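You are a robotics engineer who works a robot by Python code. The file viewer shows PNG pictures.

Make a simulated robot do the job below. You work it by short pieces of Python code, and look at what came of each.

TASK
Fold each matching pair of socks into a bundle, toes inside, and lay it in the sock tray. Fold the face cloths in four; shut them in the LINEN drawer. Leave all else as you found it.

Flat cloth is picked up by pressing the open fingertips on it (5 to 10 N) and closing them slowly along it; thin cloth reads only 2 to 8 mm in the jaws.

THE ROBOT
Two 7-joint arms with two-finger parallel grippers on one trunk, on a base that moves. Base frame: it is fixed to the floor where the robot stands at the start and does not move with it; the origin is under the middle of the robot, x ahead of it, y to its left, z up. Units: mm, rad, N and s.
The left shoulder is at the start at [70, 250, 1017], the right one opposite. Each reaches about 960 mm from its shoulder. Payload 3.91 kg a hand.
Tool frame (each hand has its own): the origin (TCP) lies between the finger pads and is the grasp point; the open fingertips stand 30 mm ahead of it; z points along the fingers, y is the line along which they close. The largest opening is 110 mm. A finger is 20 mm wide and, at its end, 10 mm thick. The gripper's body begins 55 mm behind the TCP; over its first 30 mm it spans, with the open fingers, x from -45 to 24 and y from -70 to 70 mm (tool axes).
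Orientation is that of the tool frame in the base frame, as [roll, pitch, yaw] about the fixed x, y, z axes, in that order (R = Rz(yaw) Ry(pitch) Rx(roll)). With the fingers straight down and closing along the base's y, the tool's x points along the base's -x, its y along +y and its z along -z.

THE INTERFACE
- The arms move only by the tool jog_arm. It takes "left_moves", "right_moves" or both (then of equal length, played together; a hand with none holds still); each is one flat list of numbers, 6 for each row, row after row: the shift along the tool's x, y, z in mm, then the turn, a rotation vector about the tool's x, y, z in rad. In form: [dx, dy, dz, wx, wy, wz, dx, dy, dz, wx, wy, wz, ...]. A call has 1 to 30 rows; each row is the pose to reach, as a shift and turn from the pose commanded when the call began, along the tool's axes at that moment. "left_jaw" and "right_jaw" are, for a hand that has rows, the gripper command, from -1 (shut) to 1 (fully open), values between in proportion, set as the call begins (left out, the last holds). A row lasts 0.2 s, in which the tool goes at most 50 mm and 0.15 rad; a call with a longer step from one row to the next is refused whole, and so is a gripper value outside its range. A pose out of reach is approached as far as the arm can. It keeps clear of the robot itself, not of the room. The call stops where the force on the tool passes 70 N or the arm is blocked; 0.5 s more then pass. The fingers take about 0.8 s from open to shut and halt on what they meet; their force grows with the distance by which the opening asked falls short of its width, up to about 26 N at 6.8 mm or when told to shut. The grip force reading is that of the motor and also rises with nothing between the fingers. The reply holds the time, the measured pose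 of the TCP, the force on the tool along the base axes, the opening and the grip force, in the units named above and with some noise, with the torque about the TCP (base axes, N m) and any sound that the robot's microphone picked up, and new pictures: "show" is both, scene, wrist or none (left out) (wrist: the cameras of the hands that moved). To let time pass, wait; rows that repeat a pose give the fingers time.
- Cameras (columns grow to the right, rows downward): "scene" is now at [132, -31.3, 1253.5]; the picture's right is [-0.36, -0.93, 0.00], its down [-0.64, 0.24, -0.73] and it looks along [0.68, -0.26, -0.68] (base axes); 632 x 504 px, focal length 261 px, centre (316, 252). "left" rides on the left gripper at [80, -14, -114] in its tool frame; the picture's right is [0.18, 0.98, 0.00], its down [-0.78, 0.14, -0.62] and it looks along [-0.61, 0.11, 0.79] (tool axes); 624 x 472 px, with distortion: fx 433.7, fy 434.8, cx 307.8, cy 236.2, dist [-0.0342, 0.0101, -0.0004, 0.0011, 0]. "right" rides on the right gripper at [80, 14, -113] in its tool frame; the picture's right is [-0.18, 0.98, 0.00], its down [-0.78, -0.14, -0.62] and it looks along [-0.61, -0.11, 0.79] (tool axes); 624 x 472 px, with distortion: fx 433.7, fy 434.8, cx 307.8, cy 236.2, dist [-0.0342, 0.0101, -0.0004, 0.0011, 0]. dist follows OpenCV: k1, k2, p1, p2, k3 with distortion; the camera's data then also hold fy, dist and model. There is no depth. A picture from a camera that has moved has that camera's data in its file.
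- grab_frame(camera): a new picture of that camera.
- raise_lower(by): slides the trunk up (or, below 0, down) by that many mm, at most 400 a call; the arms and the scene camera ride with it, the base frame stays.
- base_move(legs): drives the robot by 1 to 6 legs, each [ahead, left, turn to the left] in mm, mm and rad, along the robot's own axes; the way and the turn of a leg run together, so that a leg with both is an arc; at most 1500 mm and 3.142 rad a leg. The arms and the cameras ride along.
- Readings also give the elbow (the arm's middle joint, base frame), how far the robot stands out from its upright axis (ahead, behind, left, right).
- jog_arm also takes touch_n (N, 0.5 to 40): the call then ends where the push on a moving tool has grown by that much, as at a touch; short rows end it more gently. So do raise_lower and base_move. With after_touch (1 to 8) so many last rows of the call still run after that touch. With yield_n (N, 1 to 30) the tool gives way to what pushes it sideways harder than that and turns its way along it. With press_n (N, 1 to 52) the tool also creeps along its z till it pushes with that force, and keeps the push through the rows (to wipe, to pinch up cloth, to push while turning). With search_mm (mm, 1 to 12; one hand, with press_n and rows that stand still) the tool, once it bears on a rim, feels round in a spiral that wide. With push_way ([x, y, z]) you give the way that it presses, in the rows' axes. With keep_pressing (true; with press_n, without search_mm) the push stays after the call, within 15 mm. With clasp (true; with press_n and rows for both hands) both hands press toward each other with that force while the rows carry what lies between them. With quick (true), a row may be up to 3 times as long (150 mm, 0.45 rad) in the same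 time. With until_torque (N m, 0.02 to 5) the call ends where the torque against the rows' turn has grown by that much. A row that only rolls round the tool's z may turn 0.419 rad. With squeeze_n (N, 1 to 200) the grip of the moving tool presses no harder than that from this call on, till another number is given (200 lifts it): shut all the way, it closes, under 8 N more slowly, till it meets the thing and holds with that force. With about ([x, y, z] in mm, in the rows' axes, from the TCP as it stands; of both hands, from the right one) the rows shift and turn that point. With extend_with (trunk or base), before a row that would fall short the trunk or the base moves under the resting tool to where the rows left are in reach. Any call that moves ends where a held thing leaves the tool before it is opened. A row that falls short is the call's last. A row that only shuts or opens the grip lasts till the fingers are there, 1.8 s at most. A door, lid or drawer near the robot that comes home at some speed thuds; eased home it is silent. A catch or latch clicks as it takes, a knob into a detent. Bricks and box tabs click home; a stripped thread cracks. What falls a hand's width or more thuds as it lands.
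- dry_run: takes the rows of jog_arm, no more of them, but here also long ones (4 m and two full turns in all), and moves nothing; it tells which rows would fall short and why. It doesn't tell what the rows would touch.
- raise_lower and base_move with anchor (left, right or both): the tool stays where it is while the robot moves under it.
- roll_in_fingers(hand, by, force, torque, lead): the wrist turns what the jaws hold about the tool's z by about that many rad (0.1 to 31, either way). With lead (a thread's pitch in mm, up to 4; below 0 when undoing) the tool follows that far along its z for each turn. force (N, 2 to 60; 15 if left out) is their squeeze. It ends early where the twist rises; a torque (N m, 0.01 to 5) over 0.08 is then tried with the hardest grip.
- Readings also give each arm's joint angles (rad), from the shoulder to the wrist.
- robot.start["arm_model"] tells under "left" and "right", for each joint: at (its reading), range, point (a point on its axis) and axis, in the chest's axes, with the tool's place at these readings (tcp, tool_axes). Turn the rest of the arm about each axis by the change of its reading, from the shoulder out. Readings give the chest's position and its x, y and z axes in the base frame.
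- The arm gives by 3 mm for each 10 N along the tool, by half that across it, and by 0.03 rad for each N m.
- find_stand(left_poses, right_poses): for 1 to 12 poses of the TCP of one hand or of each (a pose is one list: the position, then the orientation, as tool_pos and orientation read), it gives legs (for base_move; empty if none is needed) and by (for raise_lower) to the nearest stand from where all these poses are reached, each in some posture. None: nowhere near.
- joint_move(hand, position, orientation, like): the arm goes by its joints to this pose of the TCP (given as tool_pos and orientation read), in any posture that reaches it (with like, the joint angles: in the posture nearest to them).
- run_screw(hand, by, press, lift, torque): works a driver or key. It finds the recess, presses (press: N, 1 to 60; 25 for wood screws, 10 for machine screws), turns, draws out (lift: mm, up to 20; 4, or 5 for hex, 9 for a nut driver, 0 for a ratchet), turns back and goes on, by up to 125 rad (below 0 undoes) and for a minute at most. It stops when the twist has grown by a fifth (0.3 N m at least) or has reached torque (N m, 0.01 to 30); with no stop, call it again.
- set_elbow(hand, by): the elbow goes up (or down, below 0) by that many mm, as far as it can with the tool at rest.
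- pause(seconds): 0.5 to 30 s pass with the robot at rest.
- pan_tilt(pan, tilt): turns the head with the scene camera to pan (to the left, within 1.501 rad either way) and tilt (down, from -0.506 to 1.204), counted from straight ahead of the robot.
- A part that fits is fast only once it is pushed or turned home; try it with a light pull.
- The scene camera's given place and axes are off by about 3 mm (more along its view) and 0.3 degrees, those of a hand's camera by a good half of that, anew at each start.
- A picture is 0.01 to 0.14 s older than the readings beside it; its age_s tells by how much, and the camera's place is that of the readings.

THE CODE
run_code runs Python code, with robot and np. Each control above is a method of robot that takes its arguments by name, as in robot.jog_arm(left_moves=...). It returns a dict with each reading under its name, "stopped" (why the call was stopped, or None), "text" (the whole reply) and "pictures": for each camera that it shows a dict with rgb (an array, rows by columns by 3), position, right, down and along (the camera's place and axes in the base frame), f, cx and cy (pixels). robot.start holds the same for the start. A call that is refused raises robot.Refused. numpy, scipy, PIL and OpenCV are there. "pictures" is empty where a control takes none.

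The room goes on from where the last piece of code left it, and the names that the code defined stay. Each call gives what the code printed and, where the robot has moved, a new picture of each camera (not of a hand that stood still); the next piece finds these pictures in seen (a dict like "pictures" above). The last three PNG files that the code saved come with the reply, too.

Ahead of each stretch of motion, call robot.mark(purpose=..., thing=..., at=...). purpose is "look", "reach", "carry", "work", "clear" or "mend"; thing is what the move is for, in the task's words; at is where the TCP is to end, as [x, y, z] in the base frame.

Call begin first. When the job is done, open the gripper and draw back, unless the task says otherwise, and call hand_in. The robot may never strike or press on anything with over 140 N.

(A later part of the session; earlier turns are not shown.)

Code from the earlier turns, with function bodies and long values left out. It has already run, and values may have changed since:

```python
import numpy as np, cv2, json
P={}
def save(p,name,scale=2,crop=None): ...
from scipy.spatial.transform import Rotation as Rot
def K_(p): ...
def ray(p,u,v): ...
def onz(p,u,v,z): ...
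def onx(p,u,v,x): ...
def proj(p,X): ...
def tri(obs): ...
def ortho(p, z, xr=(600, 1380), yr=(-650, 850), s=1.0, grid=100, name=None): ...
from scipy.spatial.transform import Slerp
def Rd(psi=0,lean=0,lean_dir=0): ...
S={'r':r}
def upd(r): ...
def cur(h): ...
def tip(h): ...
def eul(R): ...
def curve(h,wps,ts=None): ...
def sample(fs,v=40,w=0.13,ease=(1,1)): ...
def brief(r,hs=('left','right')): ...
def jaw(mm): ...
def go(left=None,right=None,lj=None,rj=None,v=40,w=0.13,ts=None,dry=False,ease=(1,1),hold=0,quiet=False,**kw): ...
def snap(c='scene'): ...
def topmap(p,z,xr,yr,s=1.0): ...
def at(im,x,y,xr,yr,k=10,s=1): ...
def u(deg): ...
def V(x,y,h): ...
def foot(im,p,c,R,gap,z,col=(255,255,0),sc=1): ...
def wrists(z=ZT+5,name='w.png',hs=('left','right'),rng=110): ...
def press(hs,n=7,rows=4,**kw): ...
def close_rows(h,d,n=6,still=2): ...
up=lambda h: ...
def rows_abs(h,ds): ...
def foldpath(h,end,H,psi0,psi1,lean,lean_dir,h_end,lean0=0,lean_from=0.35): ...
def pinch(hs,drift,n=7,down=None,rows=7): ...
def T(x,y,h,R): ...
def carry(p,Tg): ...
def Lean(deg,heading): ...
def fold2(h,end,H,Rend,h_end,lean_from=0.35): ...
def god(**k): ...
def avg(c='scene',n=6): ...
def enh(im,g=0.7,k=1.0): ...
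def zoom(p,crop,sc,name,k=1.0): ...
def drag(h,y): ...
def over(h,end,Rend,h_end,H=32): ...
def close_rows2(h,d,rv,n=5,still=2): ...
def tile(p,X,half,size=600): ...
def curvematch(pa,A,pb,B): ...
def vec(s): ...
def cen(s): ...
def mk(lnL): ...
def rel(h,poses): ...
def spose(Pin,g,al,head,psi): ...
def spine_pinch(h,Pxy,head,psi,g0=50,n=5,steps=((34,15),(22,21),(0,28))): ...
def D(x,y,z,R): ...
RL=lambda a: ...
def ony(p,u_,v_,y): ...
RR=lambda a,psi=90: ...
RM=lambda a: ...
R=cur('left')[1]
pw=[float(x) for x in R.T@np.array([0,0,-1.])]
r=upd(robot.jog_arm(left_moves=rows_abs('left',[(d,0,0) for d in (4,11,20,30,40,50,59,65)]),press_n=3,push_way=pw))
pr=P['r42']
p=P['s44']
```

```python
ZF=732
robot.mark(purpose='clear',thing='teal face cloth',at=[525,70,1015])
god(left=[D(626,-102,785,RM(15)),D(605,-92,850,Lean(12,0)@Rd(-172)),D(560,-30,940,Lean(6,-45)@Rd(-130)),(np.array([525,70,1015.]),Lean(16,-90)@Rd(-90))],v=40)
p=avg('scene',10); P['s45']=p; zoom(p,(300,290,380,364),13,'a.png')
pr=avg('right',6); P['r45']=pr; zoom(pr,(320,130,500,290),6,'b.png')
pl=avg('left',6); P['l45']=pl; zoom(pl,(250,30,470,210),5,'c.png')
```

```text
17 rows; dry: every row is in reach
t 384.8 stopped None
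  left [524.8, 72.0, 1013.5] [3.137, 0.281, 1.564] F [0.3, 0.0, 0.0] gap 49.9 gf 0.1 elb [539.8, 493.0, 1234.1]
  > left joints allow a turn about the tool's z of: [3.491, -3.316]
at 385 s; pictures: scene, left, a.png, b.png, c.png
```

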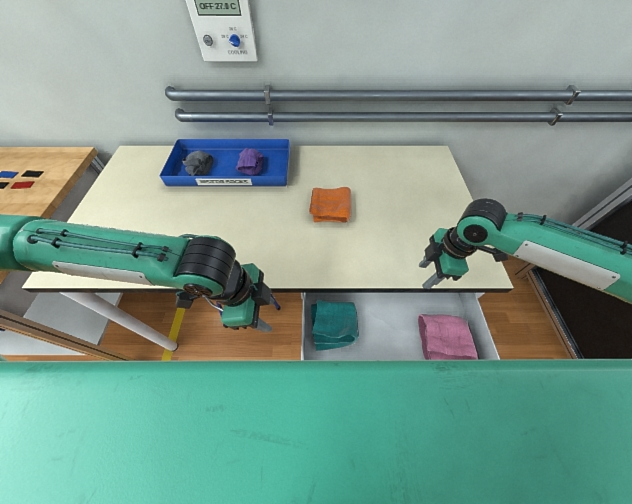

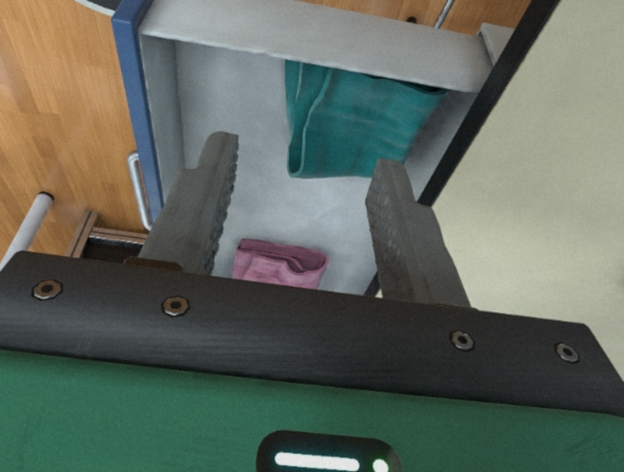

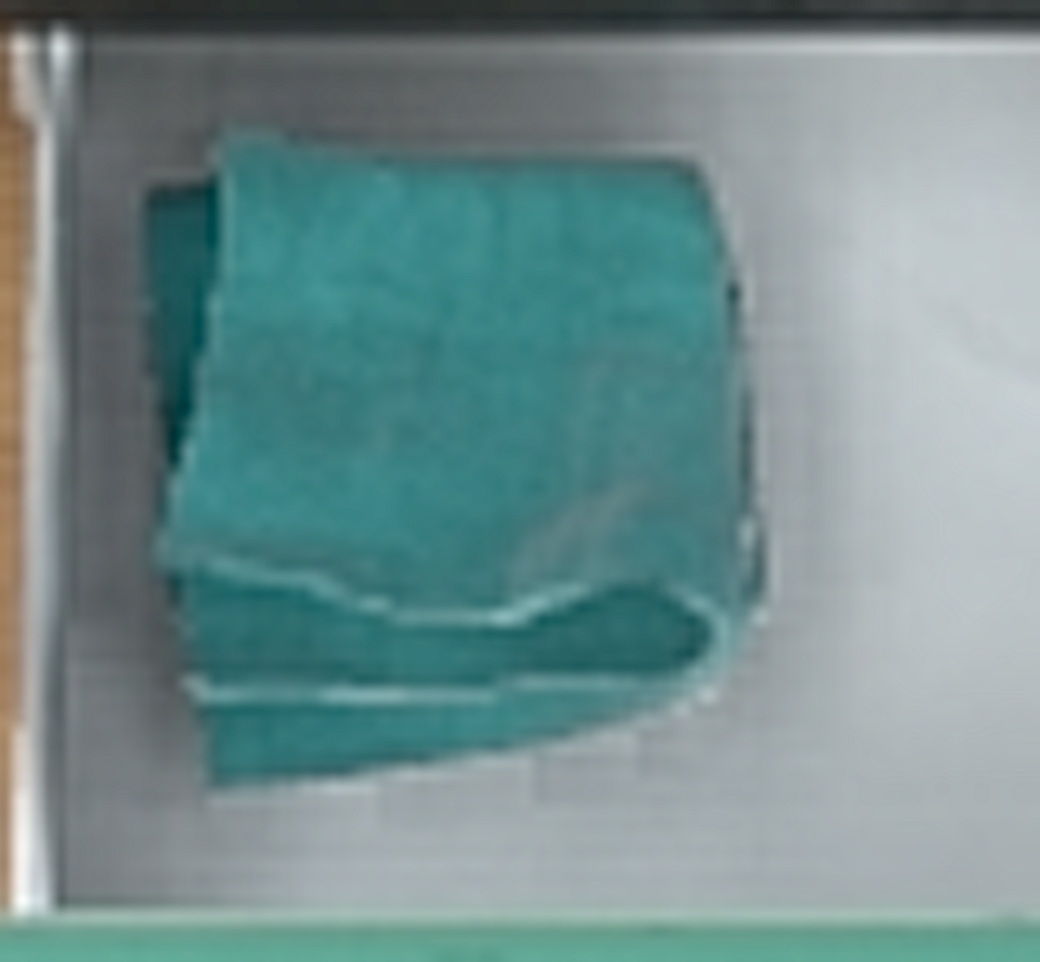

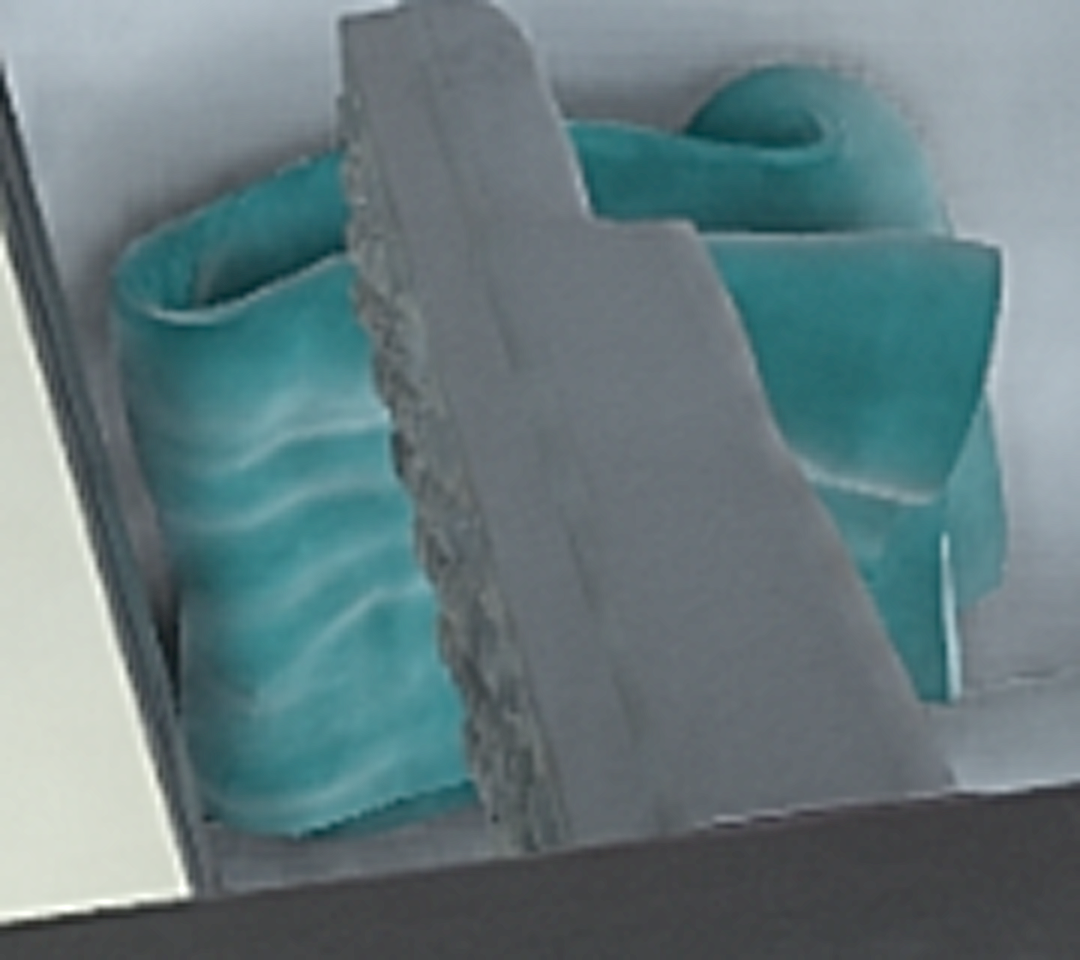

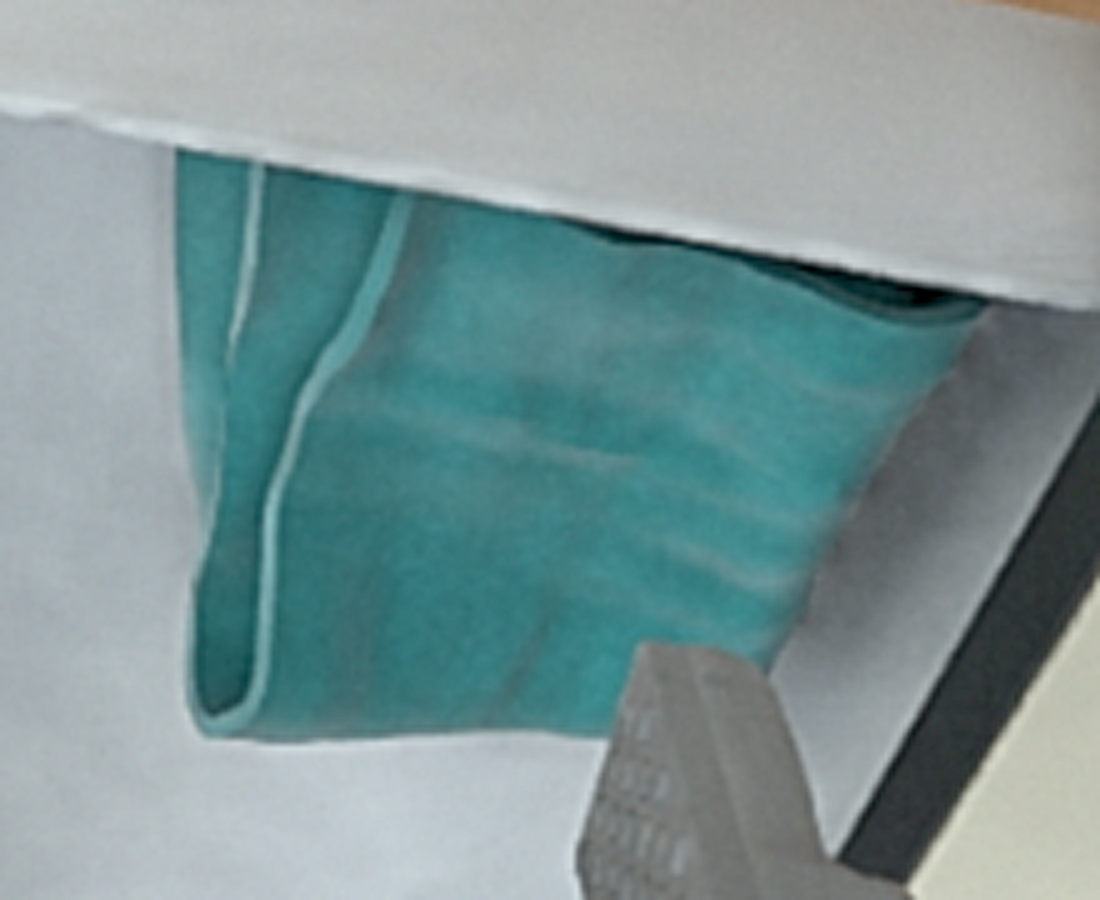

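```python
robot.mark(purpose='mend',thing='teal face cloth (curled-under edge)',at=[588,-160,800])
Pt=(588,-128)
hov=spose([*Pt,ZF+55],50,11,-90,0)
print(hov[0], hov[1].round(2))
wp=[D(612,-255,915,Lean(10,90)@Rd(48)),D(590,-175,850,Lean(11,90)@Rd(8)),hov]
go(right=wp+[spose([*Pt,ZF+12],50,11,-90,0),spose([*Pt,ZF+10],12,28,-90,0),D(560,-60,870,Lean(48,90)@Rd(0))],dry=True)
god(right=wp,v=35)
pr=avg('right',4); P['r46']=pr; save(pr,'a.png',1.5); wrists(ZF+30,'b.png',('right',)); p=avg('scene',4); zoom(p,(290,280,420,364),8,'c.png')
```

```text
[ 588.  -158.3  811.7] [[-1.  -0.   0. ]
 [ 0.   1.   0.2]
 [-0.   0.2 -1. ]]
23 rows; dry: every row is in reach
15 rows; dry: every row is in reach
t 388.9 stopped None
  right [589.6, -158.4, 812.1] [2.95, 0.005, -3.138] F [-0.2, -0.8, 0.0] gap 50.2 gf 0.0 elb [427.1, -527.1, 1041.2]
  > right joints allow a turn about the tool's z of: [2.793, -4.887]
at 389 s; pictures: scene, right, a.png, b.png, c.png
```

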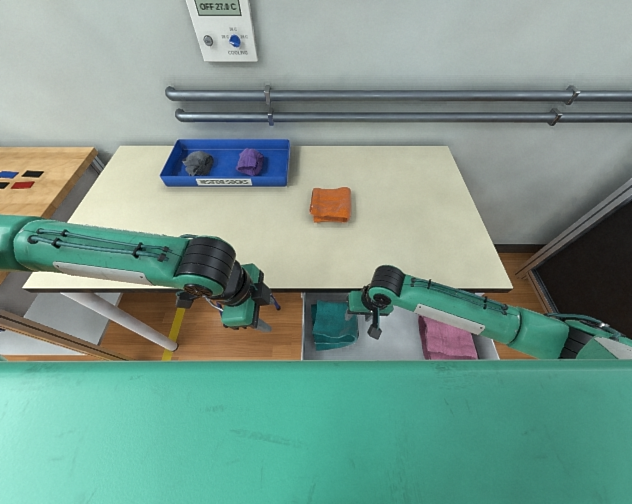

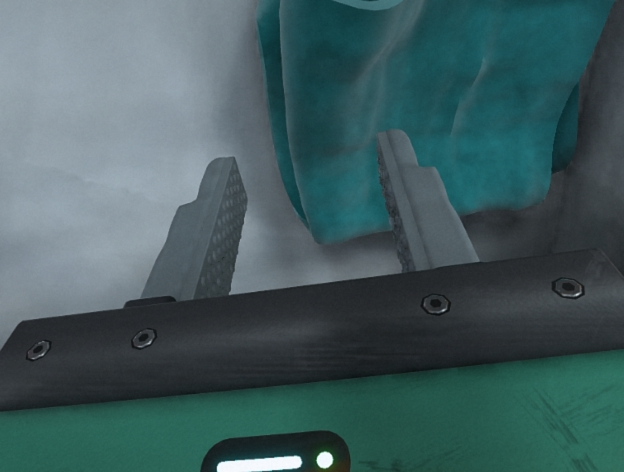

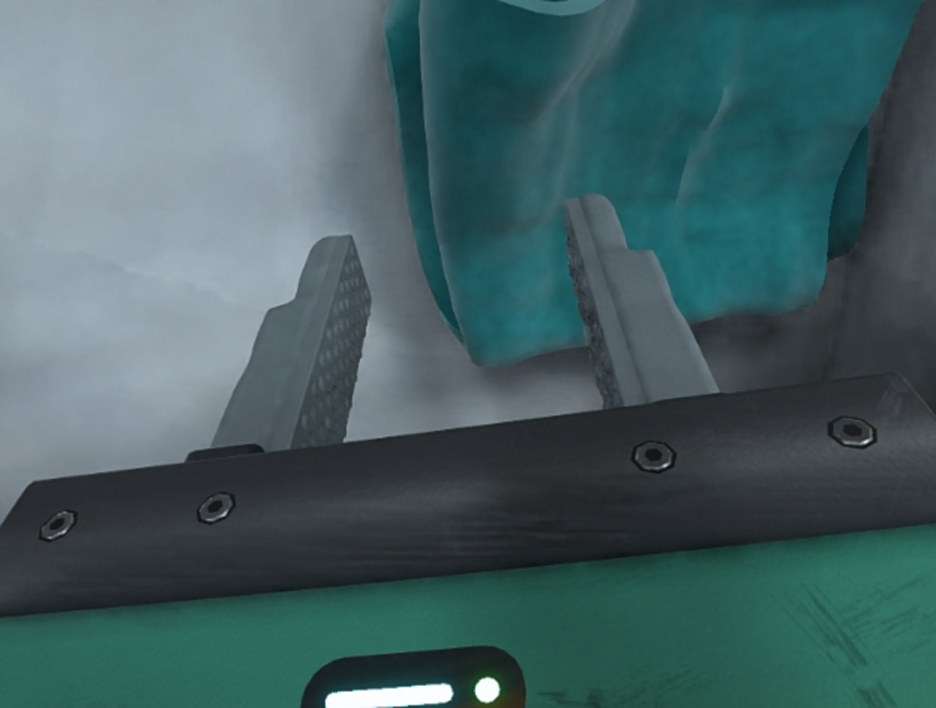

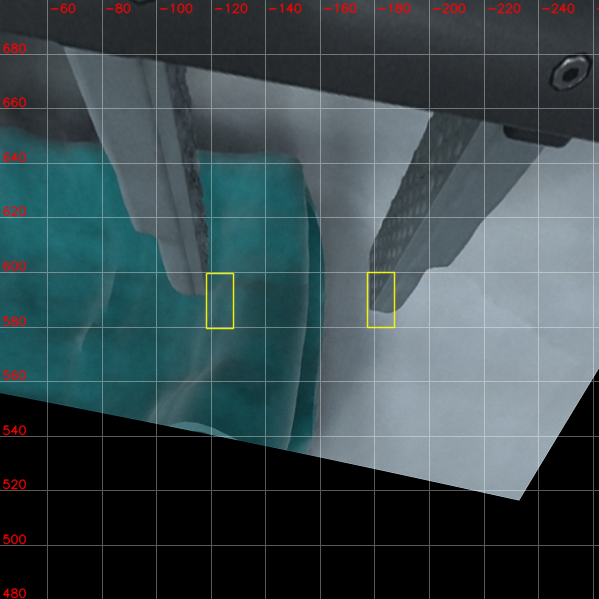

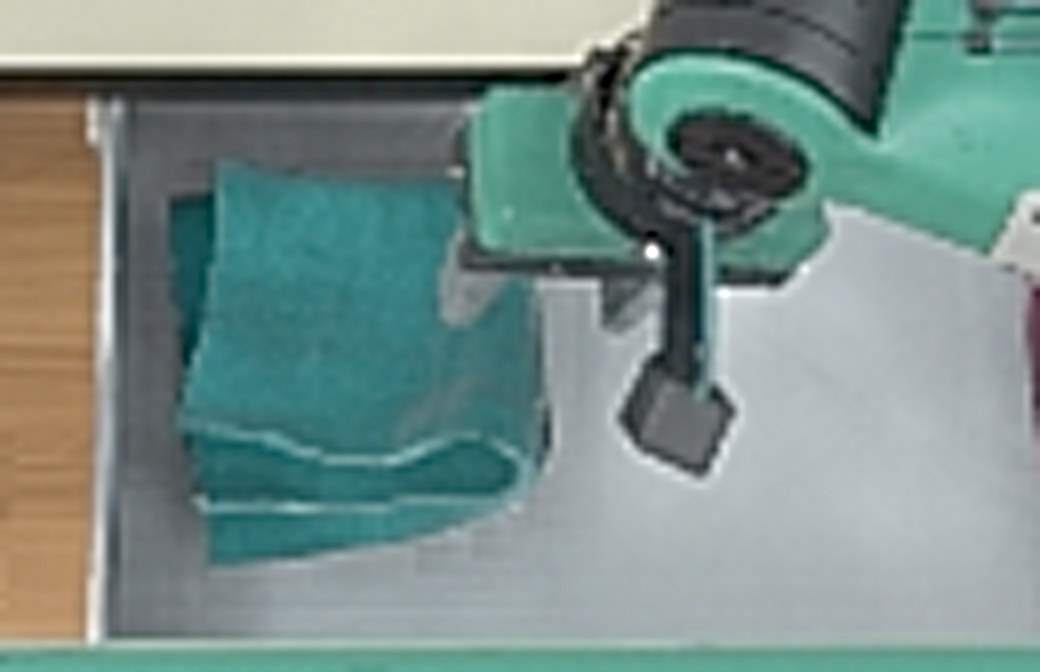

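```python
def edge_pinch(h,Pxy,head,psi,z0,g0=50,n=5,steps=((34,15),(22,21),(0,28))):
    r=go(**{h:[spose([*Pxy,z0+16.5],g0,11,head,psi)]},v=12,quiet=True)
    r=upd(robot.jog_arm(**{h+'_moves':[0.]*6*5},press_n=n)); brief(r,(h,))
    c=np.cos(np.radians(11))*u(head)-up(np.sin(np.radians(11)))
    Pin=tip(h)-c*r[h+'_finger_gap']/2; print('inner tip',Pin,'moment',r[h+'_moment'])
    P['pinch0']=snap(h)
    for g,al in steps:
        p1,R1=spose(Pin,max(g,12),al,head,psi); p0,Q=cur(h); sl=Slerp([0,1],Rot.from_matrix([Q,R1]))
        poses=[(p0+(p1-p0)*s,sl(s).as_matrix()) for s in ((0.6,1) if g else (0.6,1,1,1))]
        r=upd(robot.jog_arm(**{h+'_moves':rel(h,poses),h+'_jaw':jaw(g)},press_n=n,squeeze_n=200))
        print(g,al,'gap',r[h+'_finger_gap'],'F',r[h+'_wrist_force'],'M',r[h+'_moment'],'tip',tip(h),'gf',r[h+'_gripper_force'],r['stopped'])
    return r
robot.mark(purpose='mend',thing='teal face cloth (curled-under edge)',at=[588,-138,766])
Pt=(588,-119)
r=edge_pinch('right',Pt,-90,0,ZF)
save(P['pinch0'],'a.png',1.5); pr=avg('right',4); P['r47']=pr; save(pr,'b.png',1.5); p=avg('scene',6); zoom(p,(290,280,420,364),8,'c.png')
```

```text
t 391.7 stopped None
  right [587.2, -148.1, 768.8] [2.948, -0.004, 3.136] F [-0.3, -1.2, 2.6] gap 50.2 gf 0.0 elb [422.1, -510.1, 1025.2]
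  > left_mean force: [0.13, -0.29, -0.05]
  > right_mean force: [-0.37, -0.78, 1.27]
  > right joints allow a turn about the tool's z of: [2.793, -5.061]
inner tip [ 587.1 -117.7  744.1] moment [0.15, -0.06, -0.02]
34 15 gap 34.2 F [-0.3, -1.2, 1.9] M [0.12, -0.06, -0.03] tip [ 587.4 -134.4  740. ] gf 0.1 None
22 21 gap 21.8 F [-0.3, -1.3, 2.9] M [0.08, -0.04, -0.03] tip [ 586.9 -127.8  740. ] gf 1.7 None
0 28 gap 9.9 F [-0.2, -0.9, 4.6] M [0.02, -0.04, -0.04] tip [ 587.2 -122.3  741.3] gf 26.0 None
at 395 s; pictures: scene, right, a.png, b.png, c.png
```

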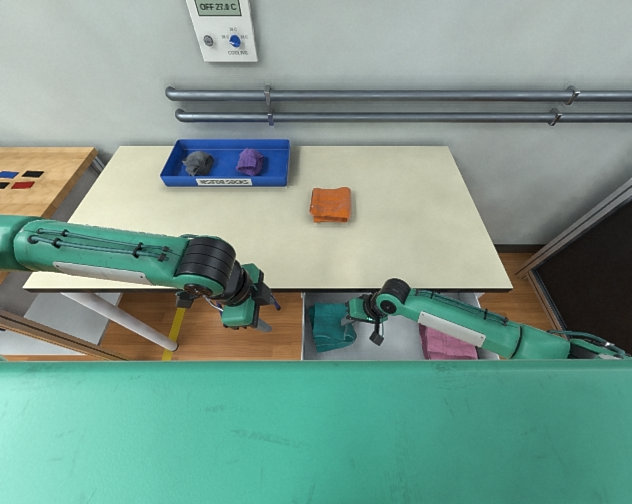

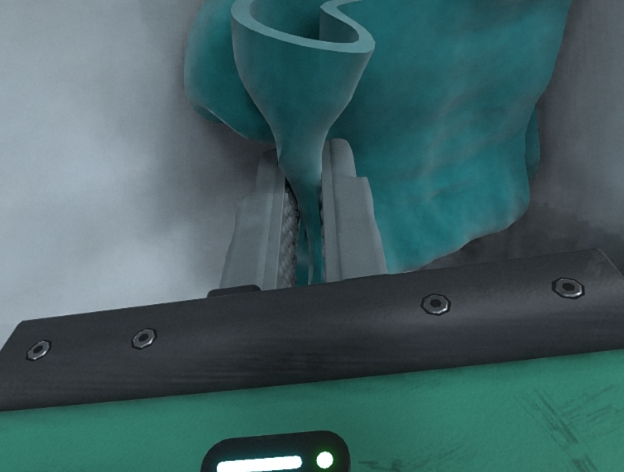

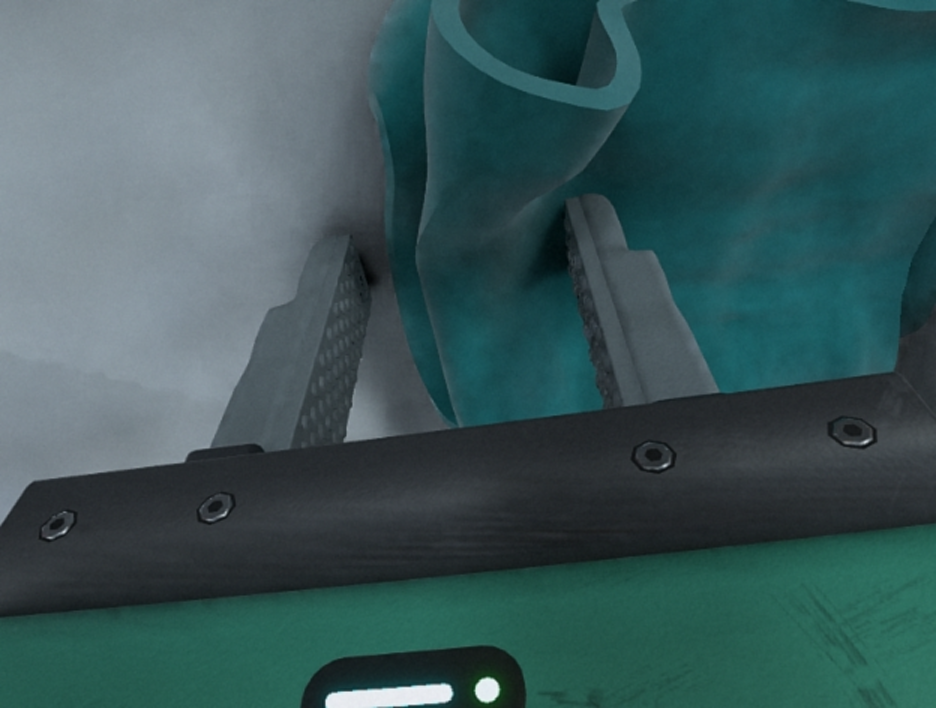

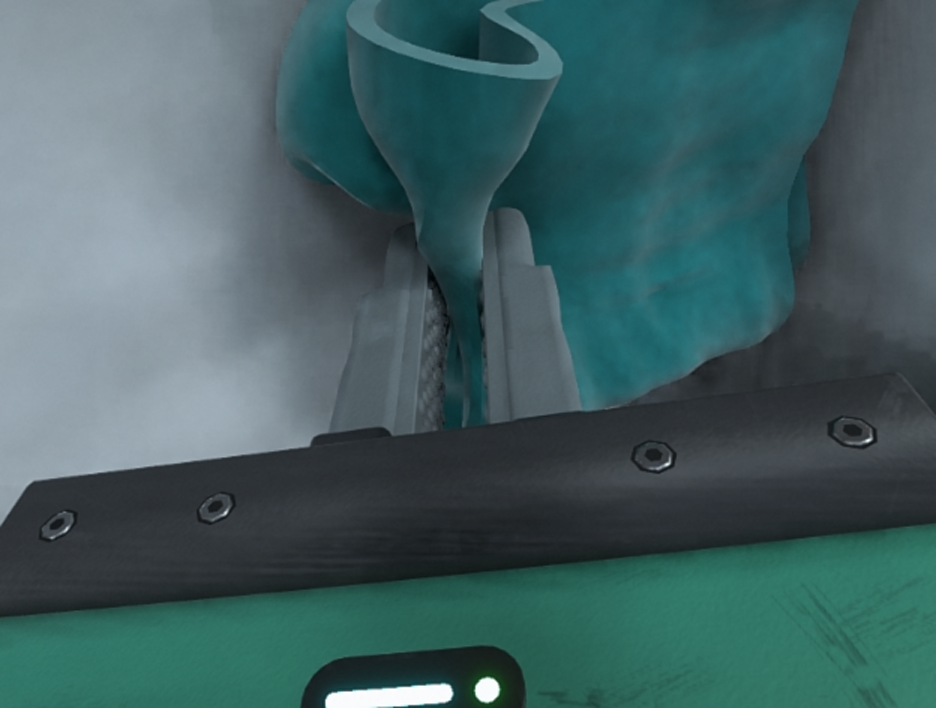

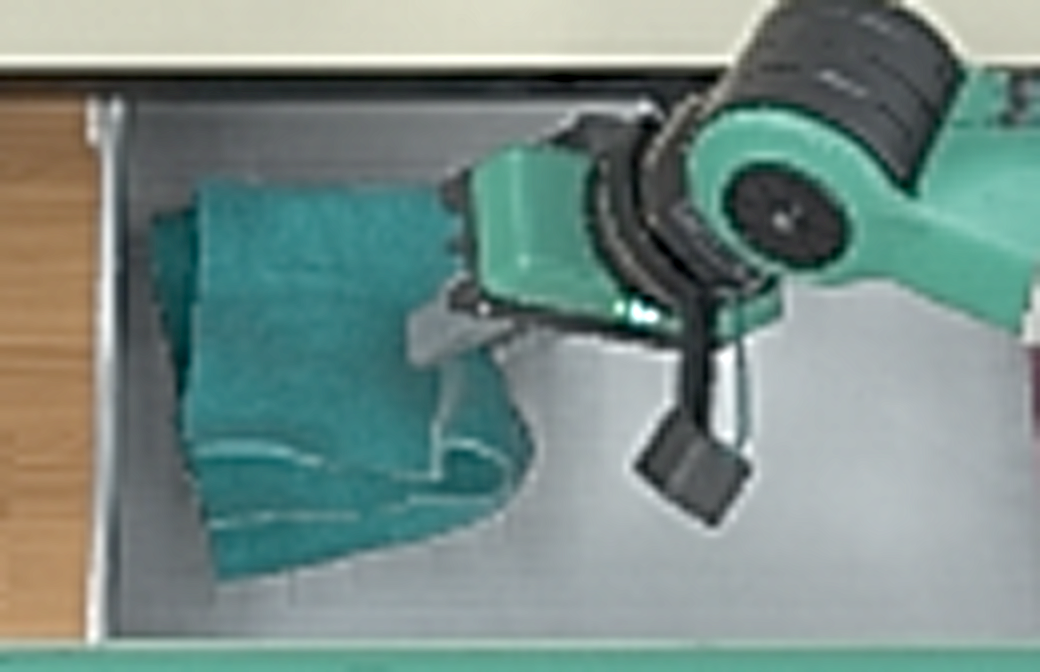

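```python
robot.mark(purpose='mend',thing='teal face cloth (curled-under edge)',at=[578,-108,842])
RT=lambda a: Lean(a,90)@Rd(0)
god(right=[D(585,-116,772,RT(30)),D(578,-92,818,RT(34))],v=15)
pr=avg('right',4); P['r48']=pr; save(pr,'a.png',1.5); p=avg('scene',8); P['s48']=p; zoom(p,(290,280,390,364),10,'b.png'); pl=avg('left',4); zoom(pl,(250,30,470,250),4,'c.png')
```

```text
8 rows; dry: every row is in reach
t 396.7 stopped None
  right [577.6, -109.2, 840.8] [2.555, 0.002, -3.141] F [-0.5, -0.6, -0.6] gap 9.6 gf 24.9 elb [398.0, -538.2, 1036.1]
  > right joints allow a turn about the tool's z of: [2.793, -5.585]
at 397 s; pictures: scene, right, a.png, b.png, c.png
```

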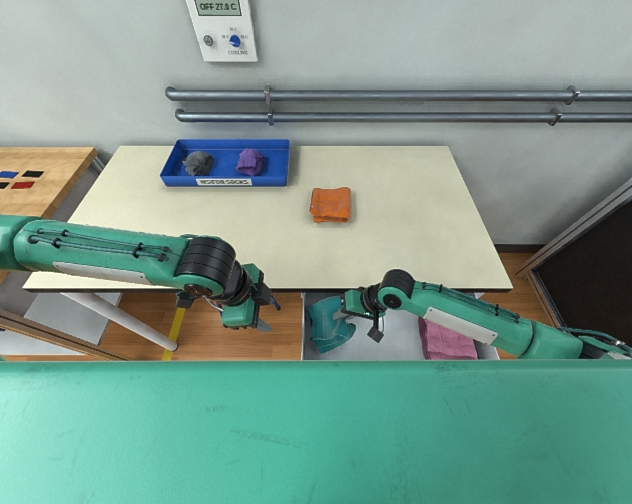

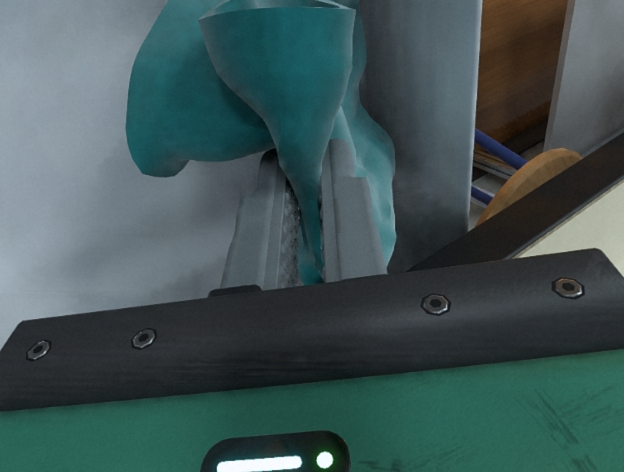

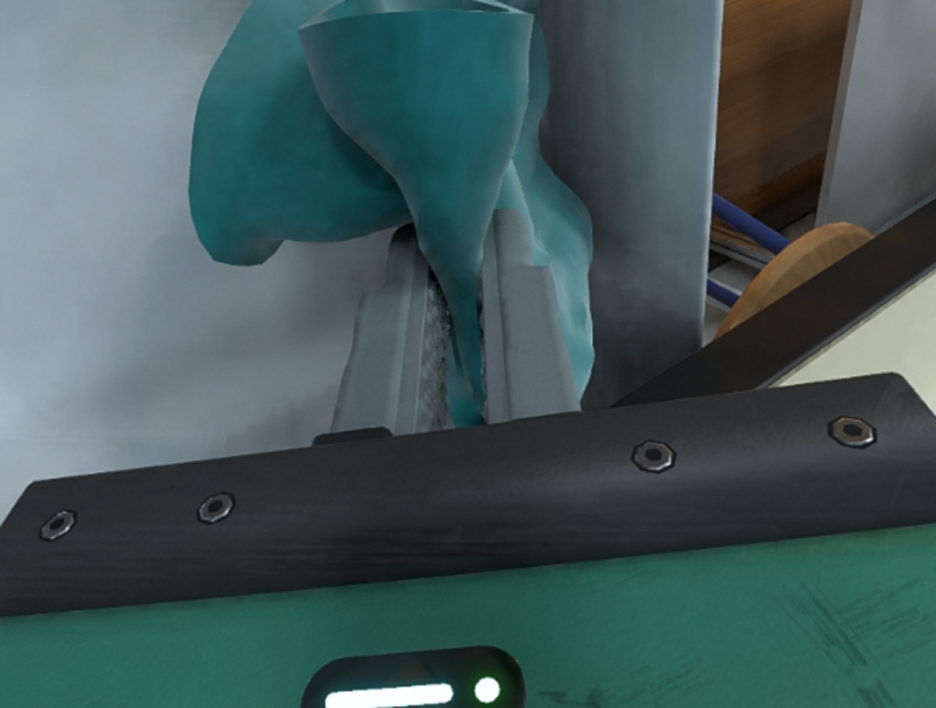

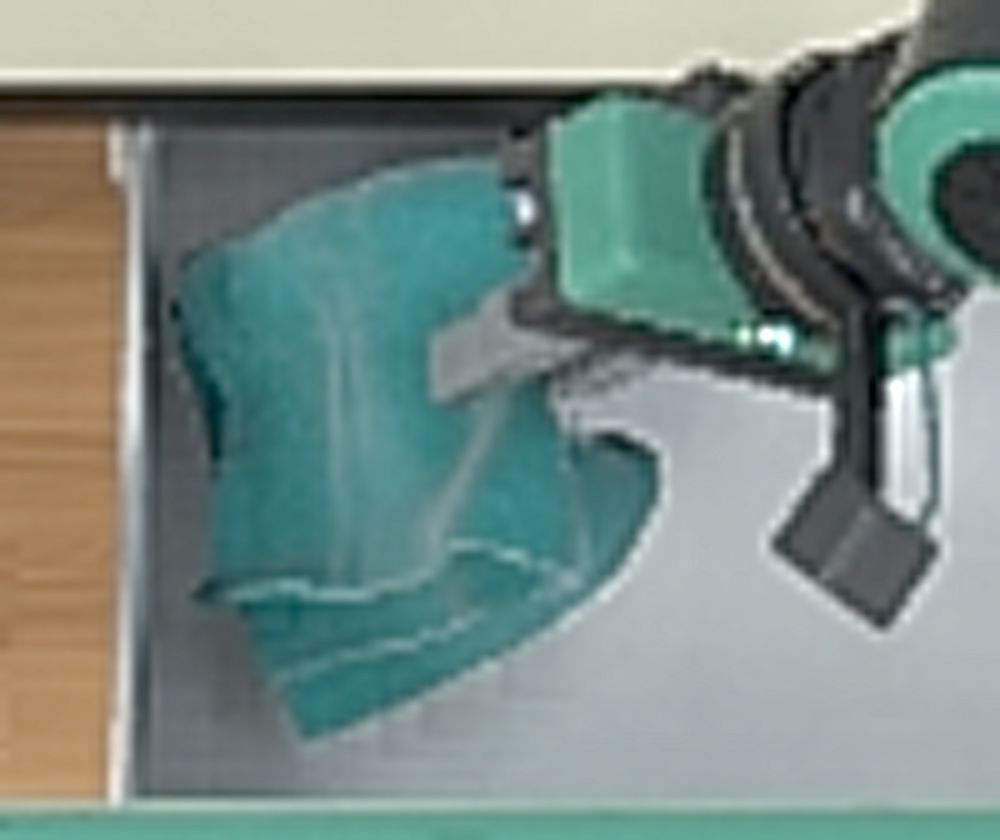

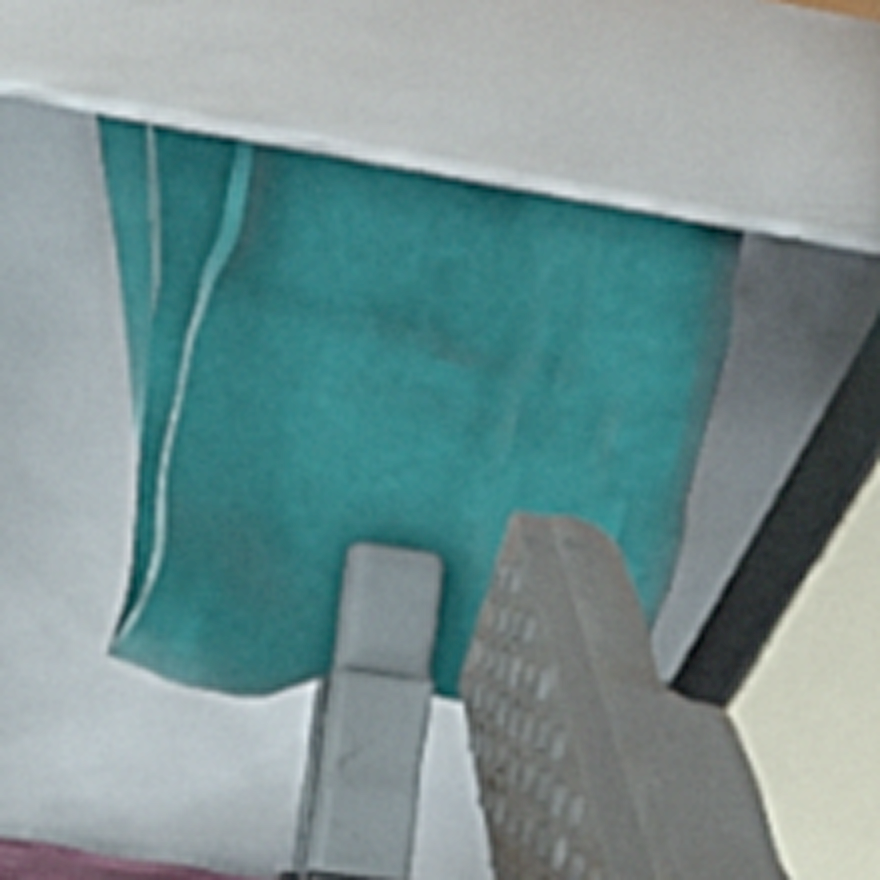

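```python
robot.mark(purpose='mend',thing='teal face cloth (curled-under edge)',at=[565,-92,905])
god(right=[D(565,-72,885,RT(40))],v=15)
pr=avg('right',4); P['r49']=pr; save(pr,'a.png',1.5); p=avg('scene',8); P['s49']=p; zoom(p,(290,280,390,364),10,'b.png'); pl=avg('left',4); P['l49']=pl; zoom(pl,(220,30,470,290),4,'c.png')
```

```text
8 rows; dry: every row is in reach
t 398.8 stopped None
  right [564.6, -91.5, 908.7] [2.44, 0.002, 3.14] F [-0.2, -0.3, -0.5] gap 9.6 gf 24.7 elb [397.9, -546.9, 1043.9]
  > right joints allow a turn about the tool's z of: [2.618, -5.934]
at 399 s; pictures: scene, right, a.png, b.png, c.png
```

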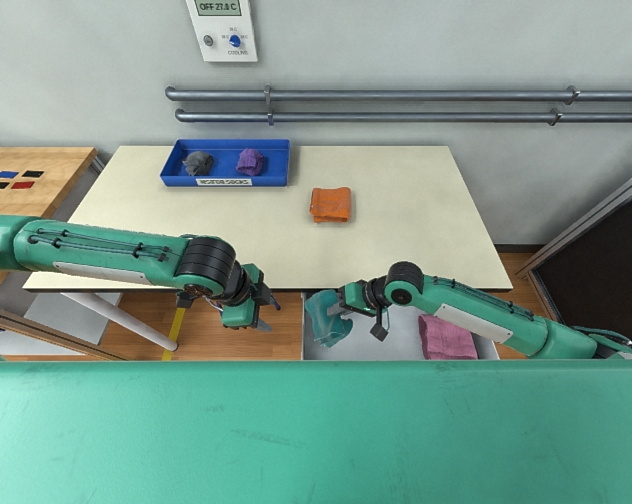

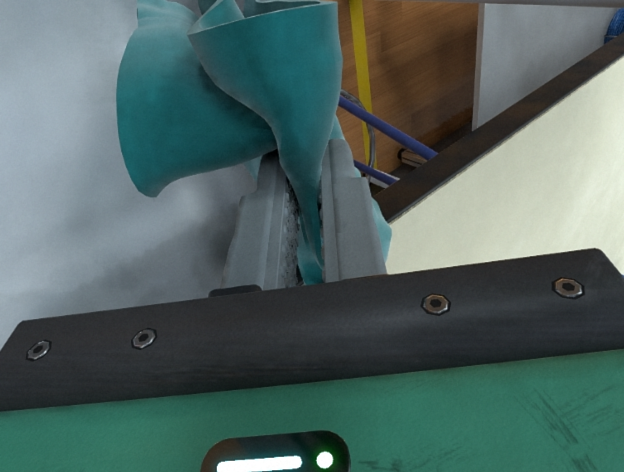

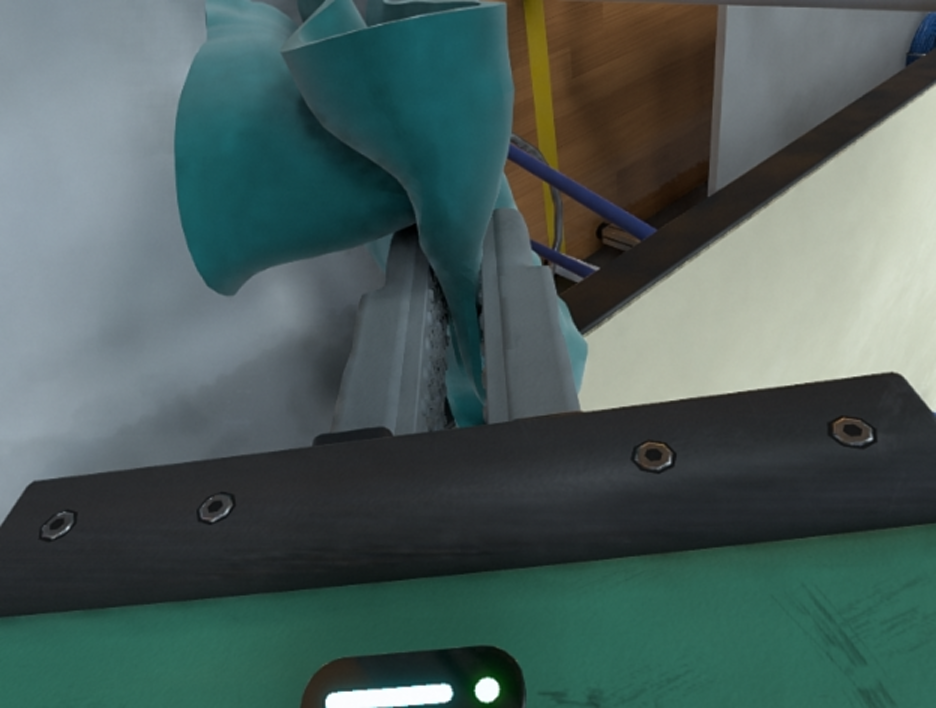

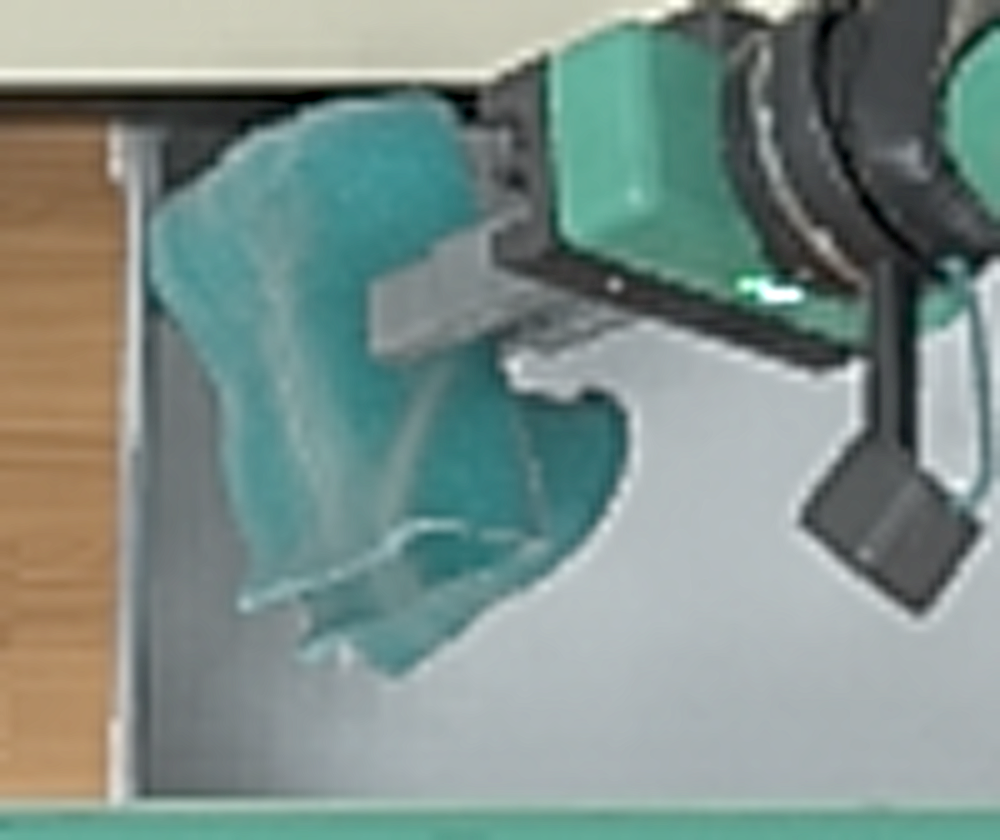

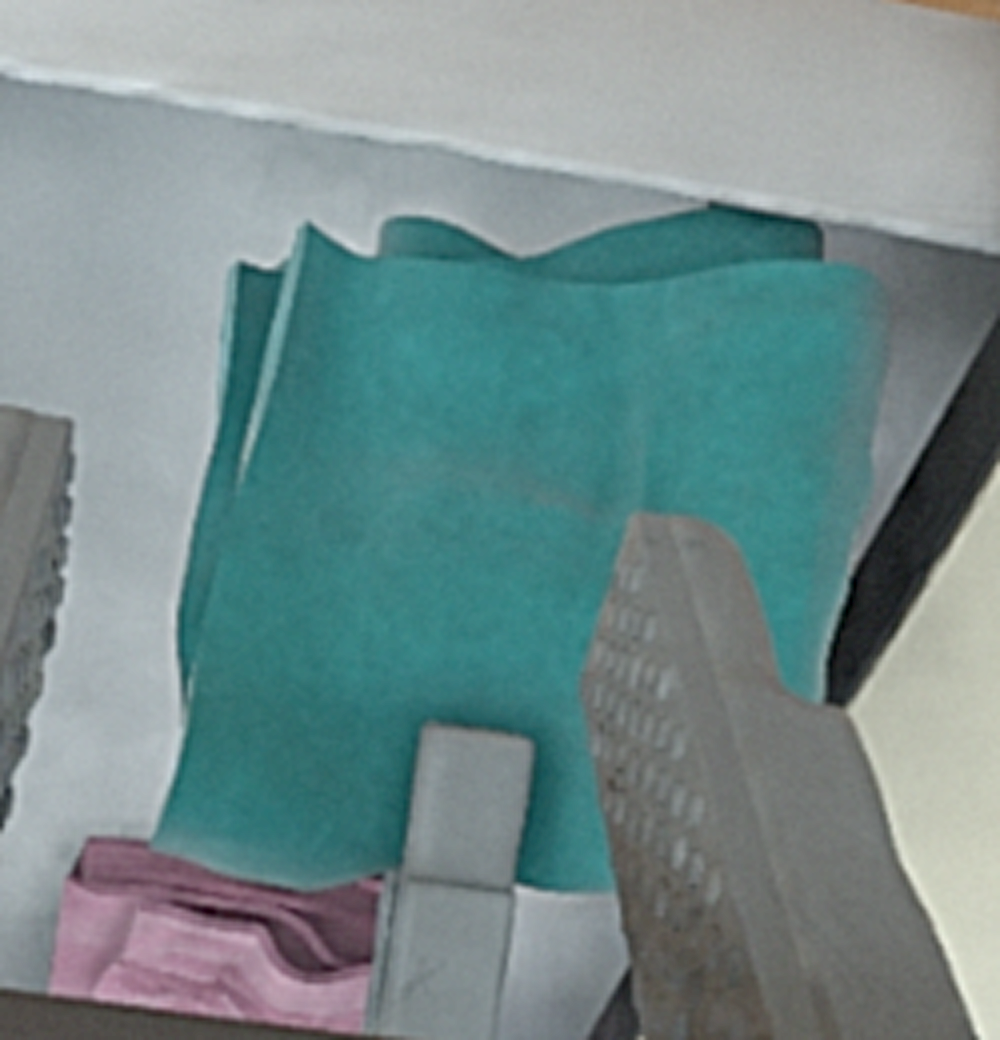

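```python
t=tip('right'); print(t)
pr=P['r49']; p=P['s49']; pl=P['l49']
for nm,obs in dict(tube_end=[(pr,153,196),(p,349,319.3)],botcorner=[(pr,138,2),(p,330,347.5)],topTube=[(pr,189,35),(p,344.7,334)],topTube2=[(pl,258.5,241),(p,344.7,334)],
                   L4=[(pl,296.5,86),(p,314.3,340.5)],L3=[(pl,279,96),(p,320,345.5)]).items():
    X,e=tri(obs); print(nm,X.round(),e,(X-t).round())
zoom(avg('right',6),(90,0,410,290),3.5,'a.png'); zoom(avg('scene',16),(300,285,365,355),15,'b.png')
```

```text
[564.7 -72.1 885.8]
tube_end [ 555. -123.  867.] [0.3, 0.3] [-10. -51. -19.]
botcorner [506. -75. 783.] [2.0, 2.0] [ -59.   -3. -102.]
topTube [ 506. -106.  900.] [0.9, 0.9] [-58. -34.  14.]
topTube2 [ 509. -107.  899.] [1.2, 1.2] [-56. -34.  14.]
L4 [522. -32. 793.] [1.7, 1.7] [-43.  40. -92.]
L3 [509. -48. 789.] [1.4, 1.4] [-56.  24. -97.]
at 399 s; pictures: a.png, b.png
```

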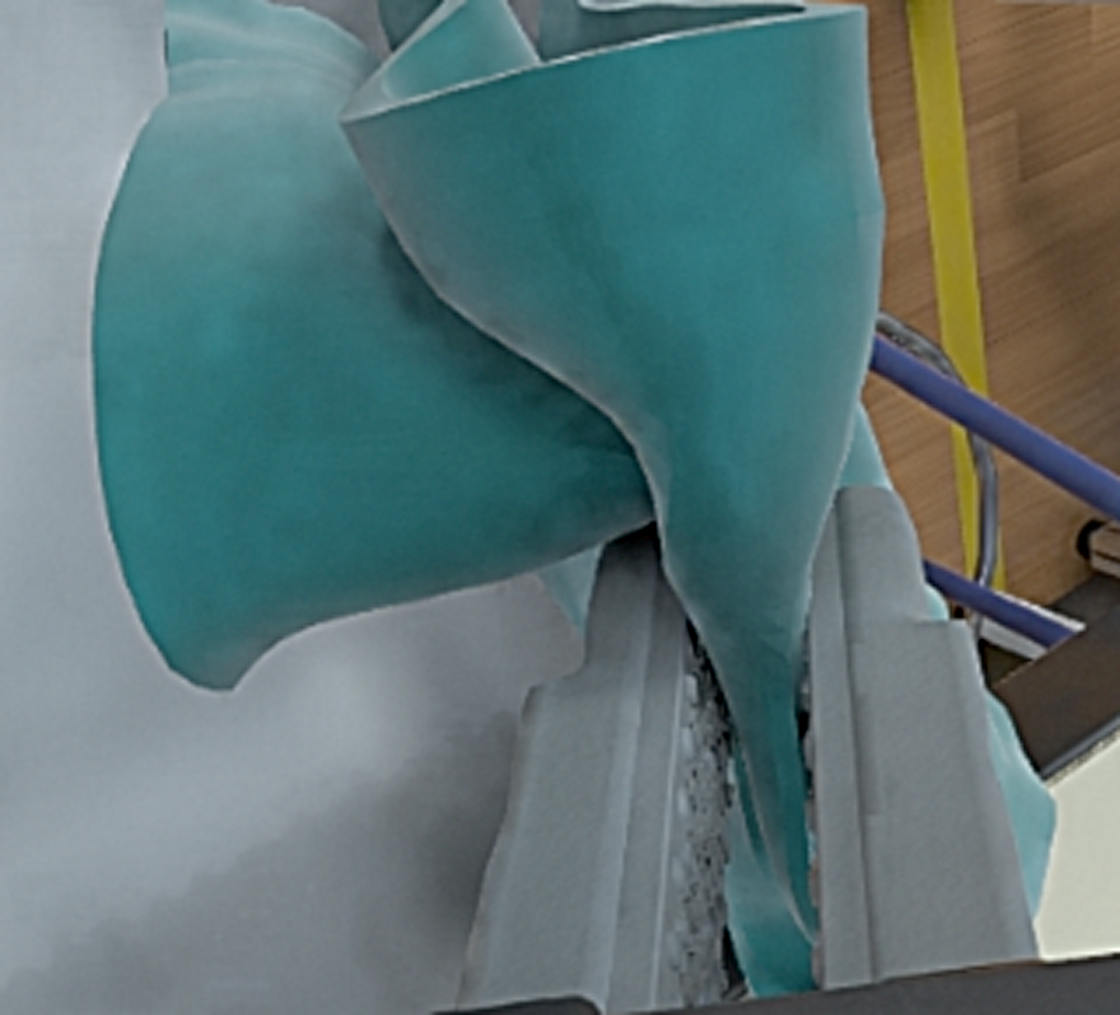

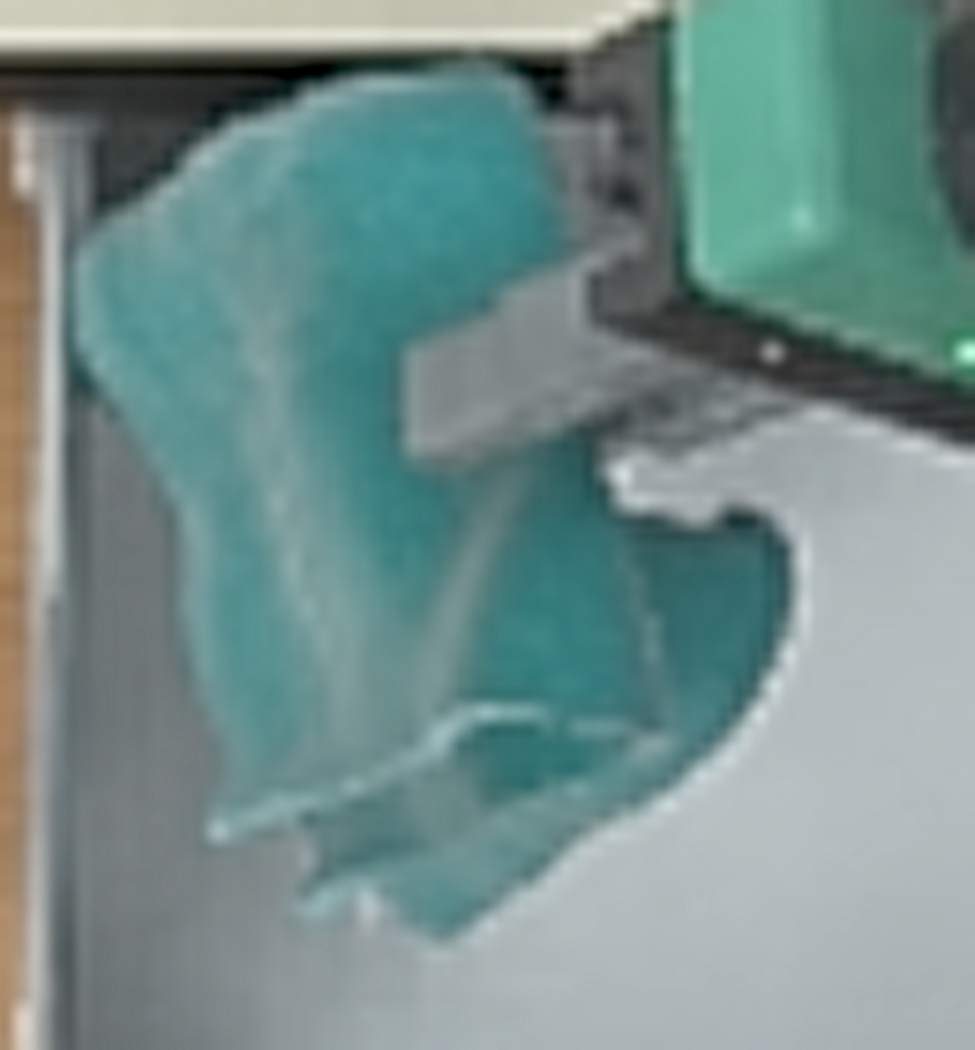

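```python
RU=lambda a: Lean(a,-90)@Rd(0)
pathY=[D(560,-150,885,RU(0)),D(558,-215,862,RU(42)),D(558,-200,835,RU(42)),D(558,-140,822,RU(40)),D(558,-105,800,RU(22)),D(558,-80,775,RU(8)),D(558,-68,757,RU(0))]
go(right=pathY,dry=True)
RX=lambda a: Lean(a,180)@Rd(-90)
pathX=[D(520,-90,890,Lean(25,135)@Rd(-45)),D(460,-100,865,RX(48)),D(470,-100,835,RX(48)),D(520,-100,822,RX(35)),D(545,-100,795,RX(12)),D(560,-100,757,RX(0))]
go(right=pathX,dry=True)
print(S['r']['right_joint angles']); print([j['range'] for j in robot.start['arm_model']['right']['joints']] if 'joints' in robot.start['arm_model']['right'] else robot.start['arm_model']['right'])
```

```text
22 rows; dry: every row is in reach
26 rows; dry: every row is in reach
[0.415, 0.75, -1.07, 2.15, 1.026, -1.007, 1.07]
{'at': [1.6818, 1.27618, -1.49016, 2.15478, 1.69489, -1.70431, 0.8868], 'range': [[-1.15192, 2.96706], [-0.40143, 2.56563], [-2.56563, 2.56563], [0.03491, 2.51327], [-2.86234, 2.86234], [-2.00713, 2.00713], [-3.00197, 3.00197]], 'point': [[66.4, -173.1, 0.8], [66.4, -248.7, 0.9], [101.0, -363.5, 5.0], [200.6, -625.7, 18.4], [289.6, -547.4, 37.4], [446.5, -353.8, 72.3], [447.2, -353.9, 17.3]], 'axis': [[0.0, -1.0, 0.0013], [0.1142, -0.0013, -0.9935], [0.2885, -0.9569, 0.0344], [-0.1904, -0.0221, 0.9815], [0.6238, 0.7692, 0.1384], [0.7758, -0.6309, 0.0102], [0.0113, -0.0022, -0.9999]], 'slides': [False, False, False, False, False, False, False], 'tcp': [448.7, -354.3, -117.7], 'tool_axes': [[-0.9999, -0.0012, -0.0113], [-0.0011, 1.0, -0.0023], [0.0113, -0.0022, -0.9999]]}
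at 399 s; pictures: scene
```

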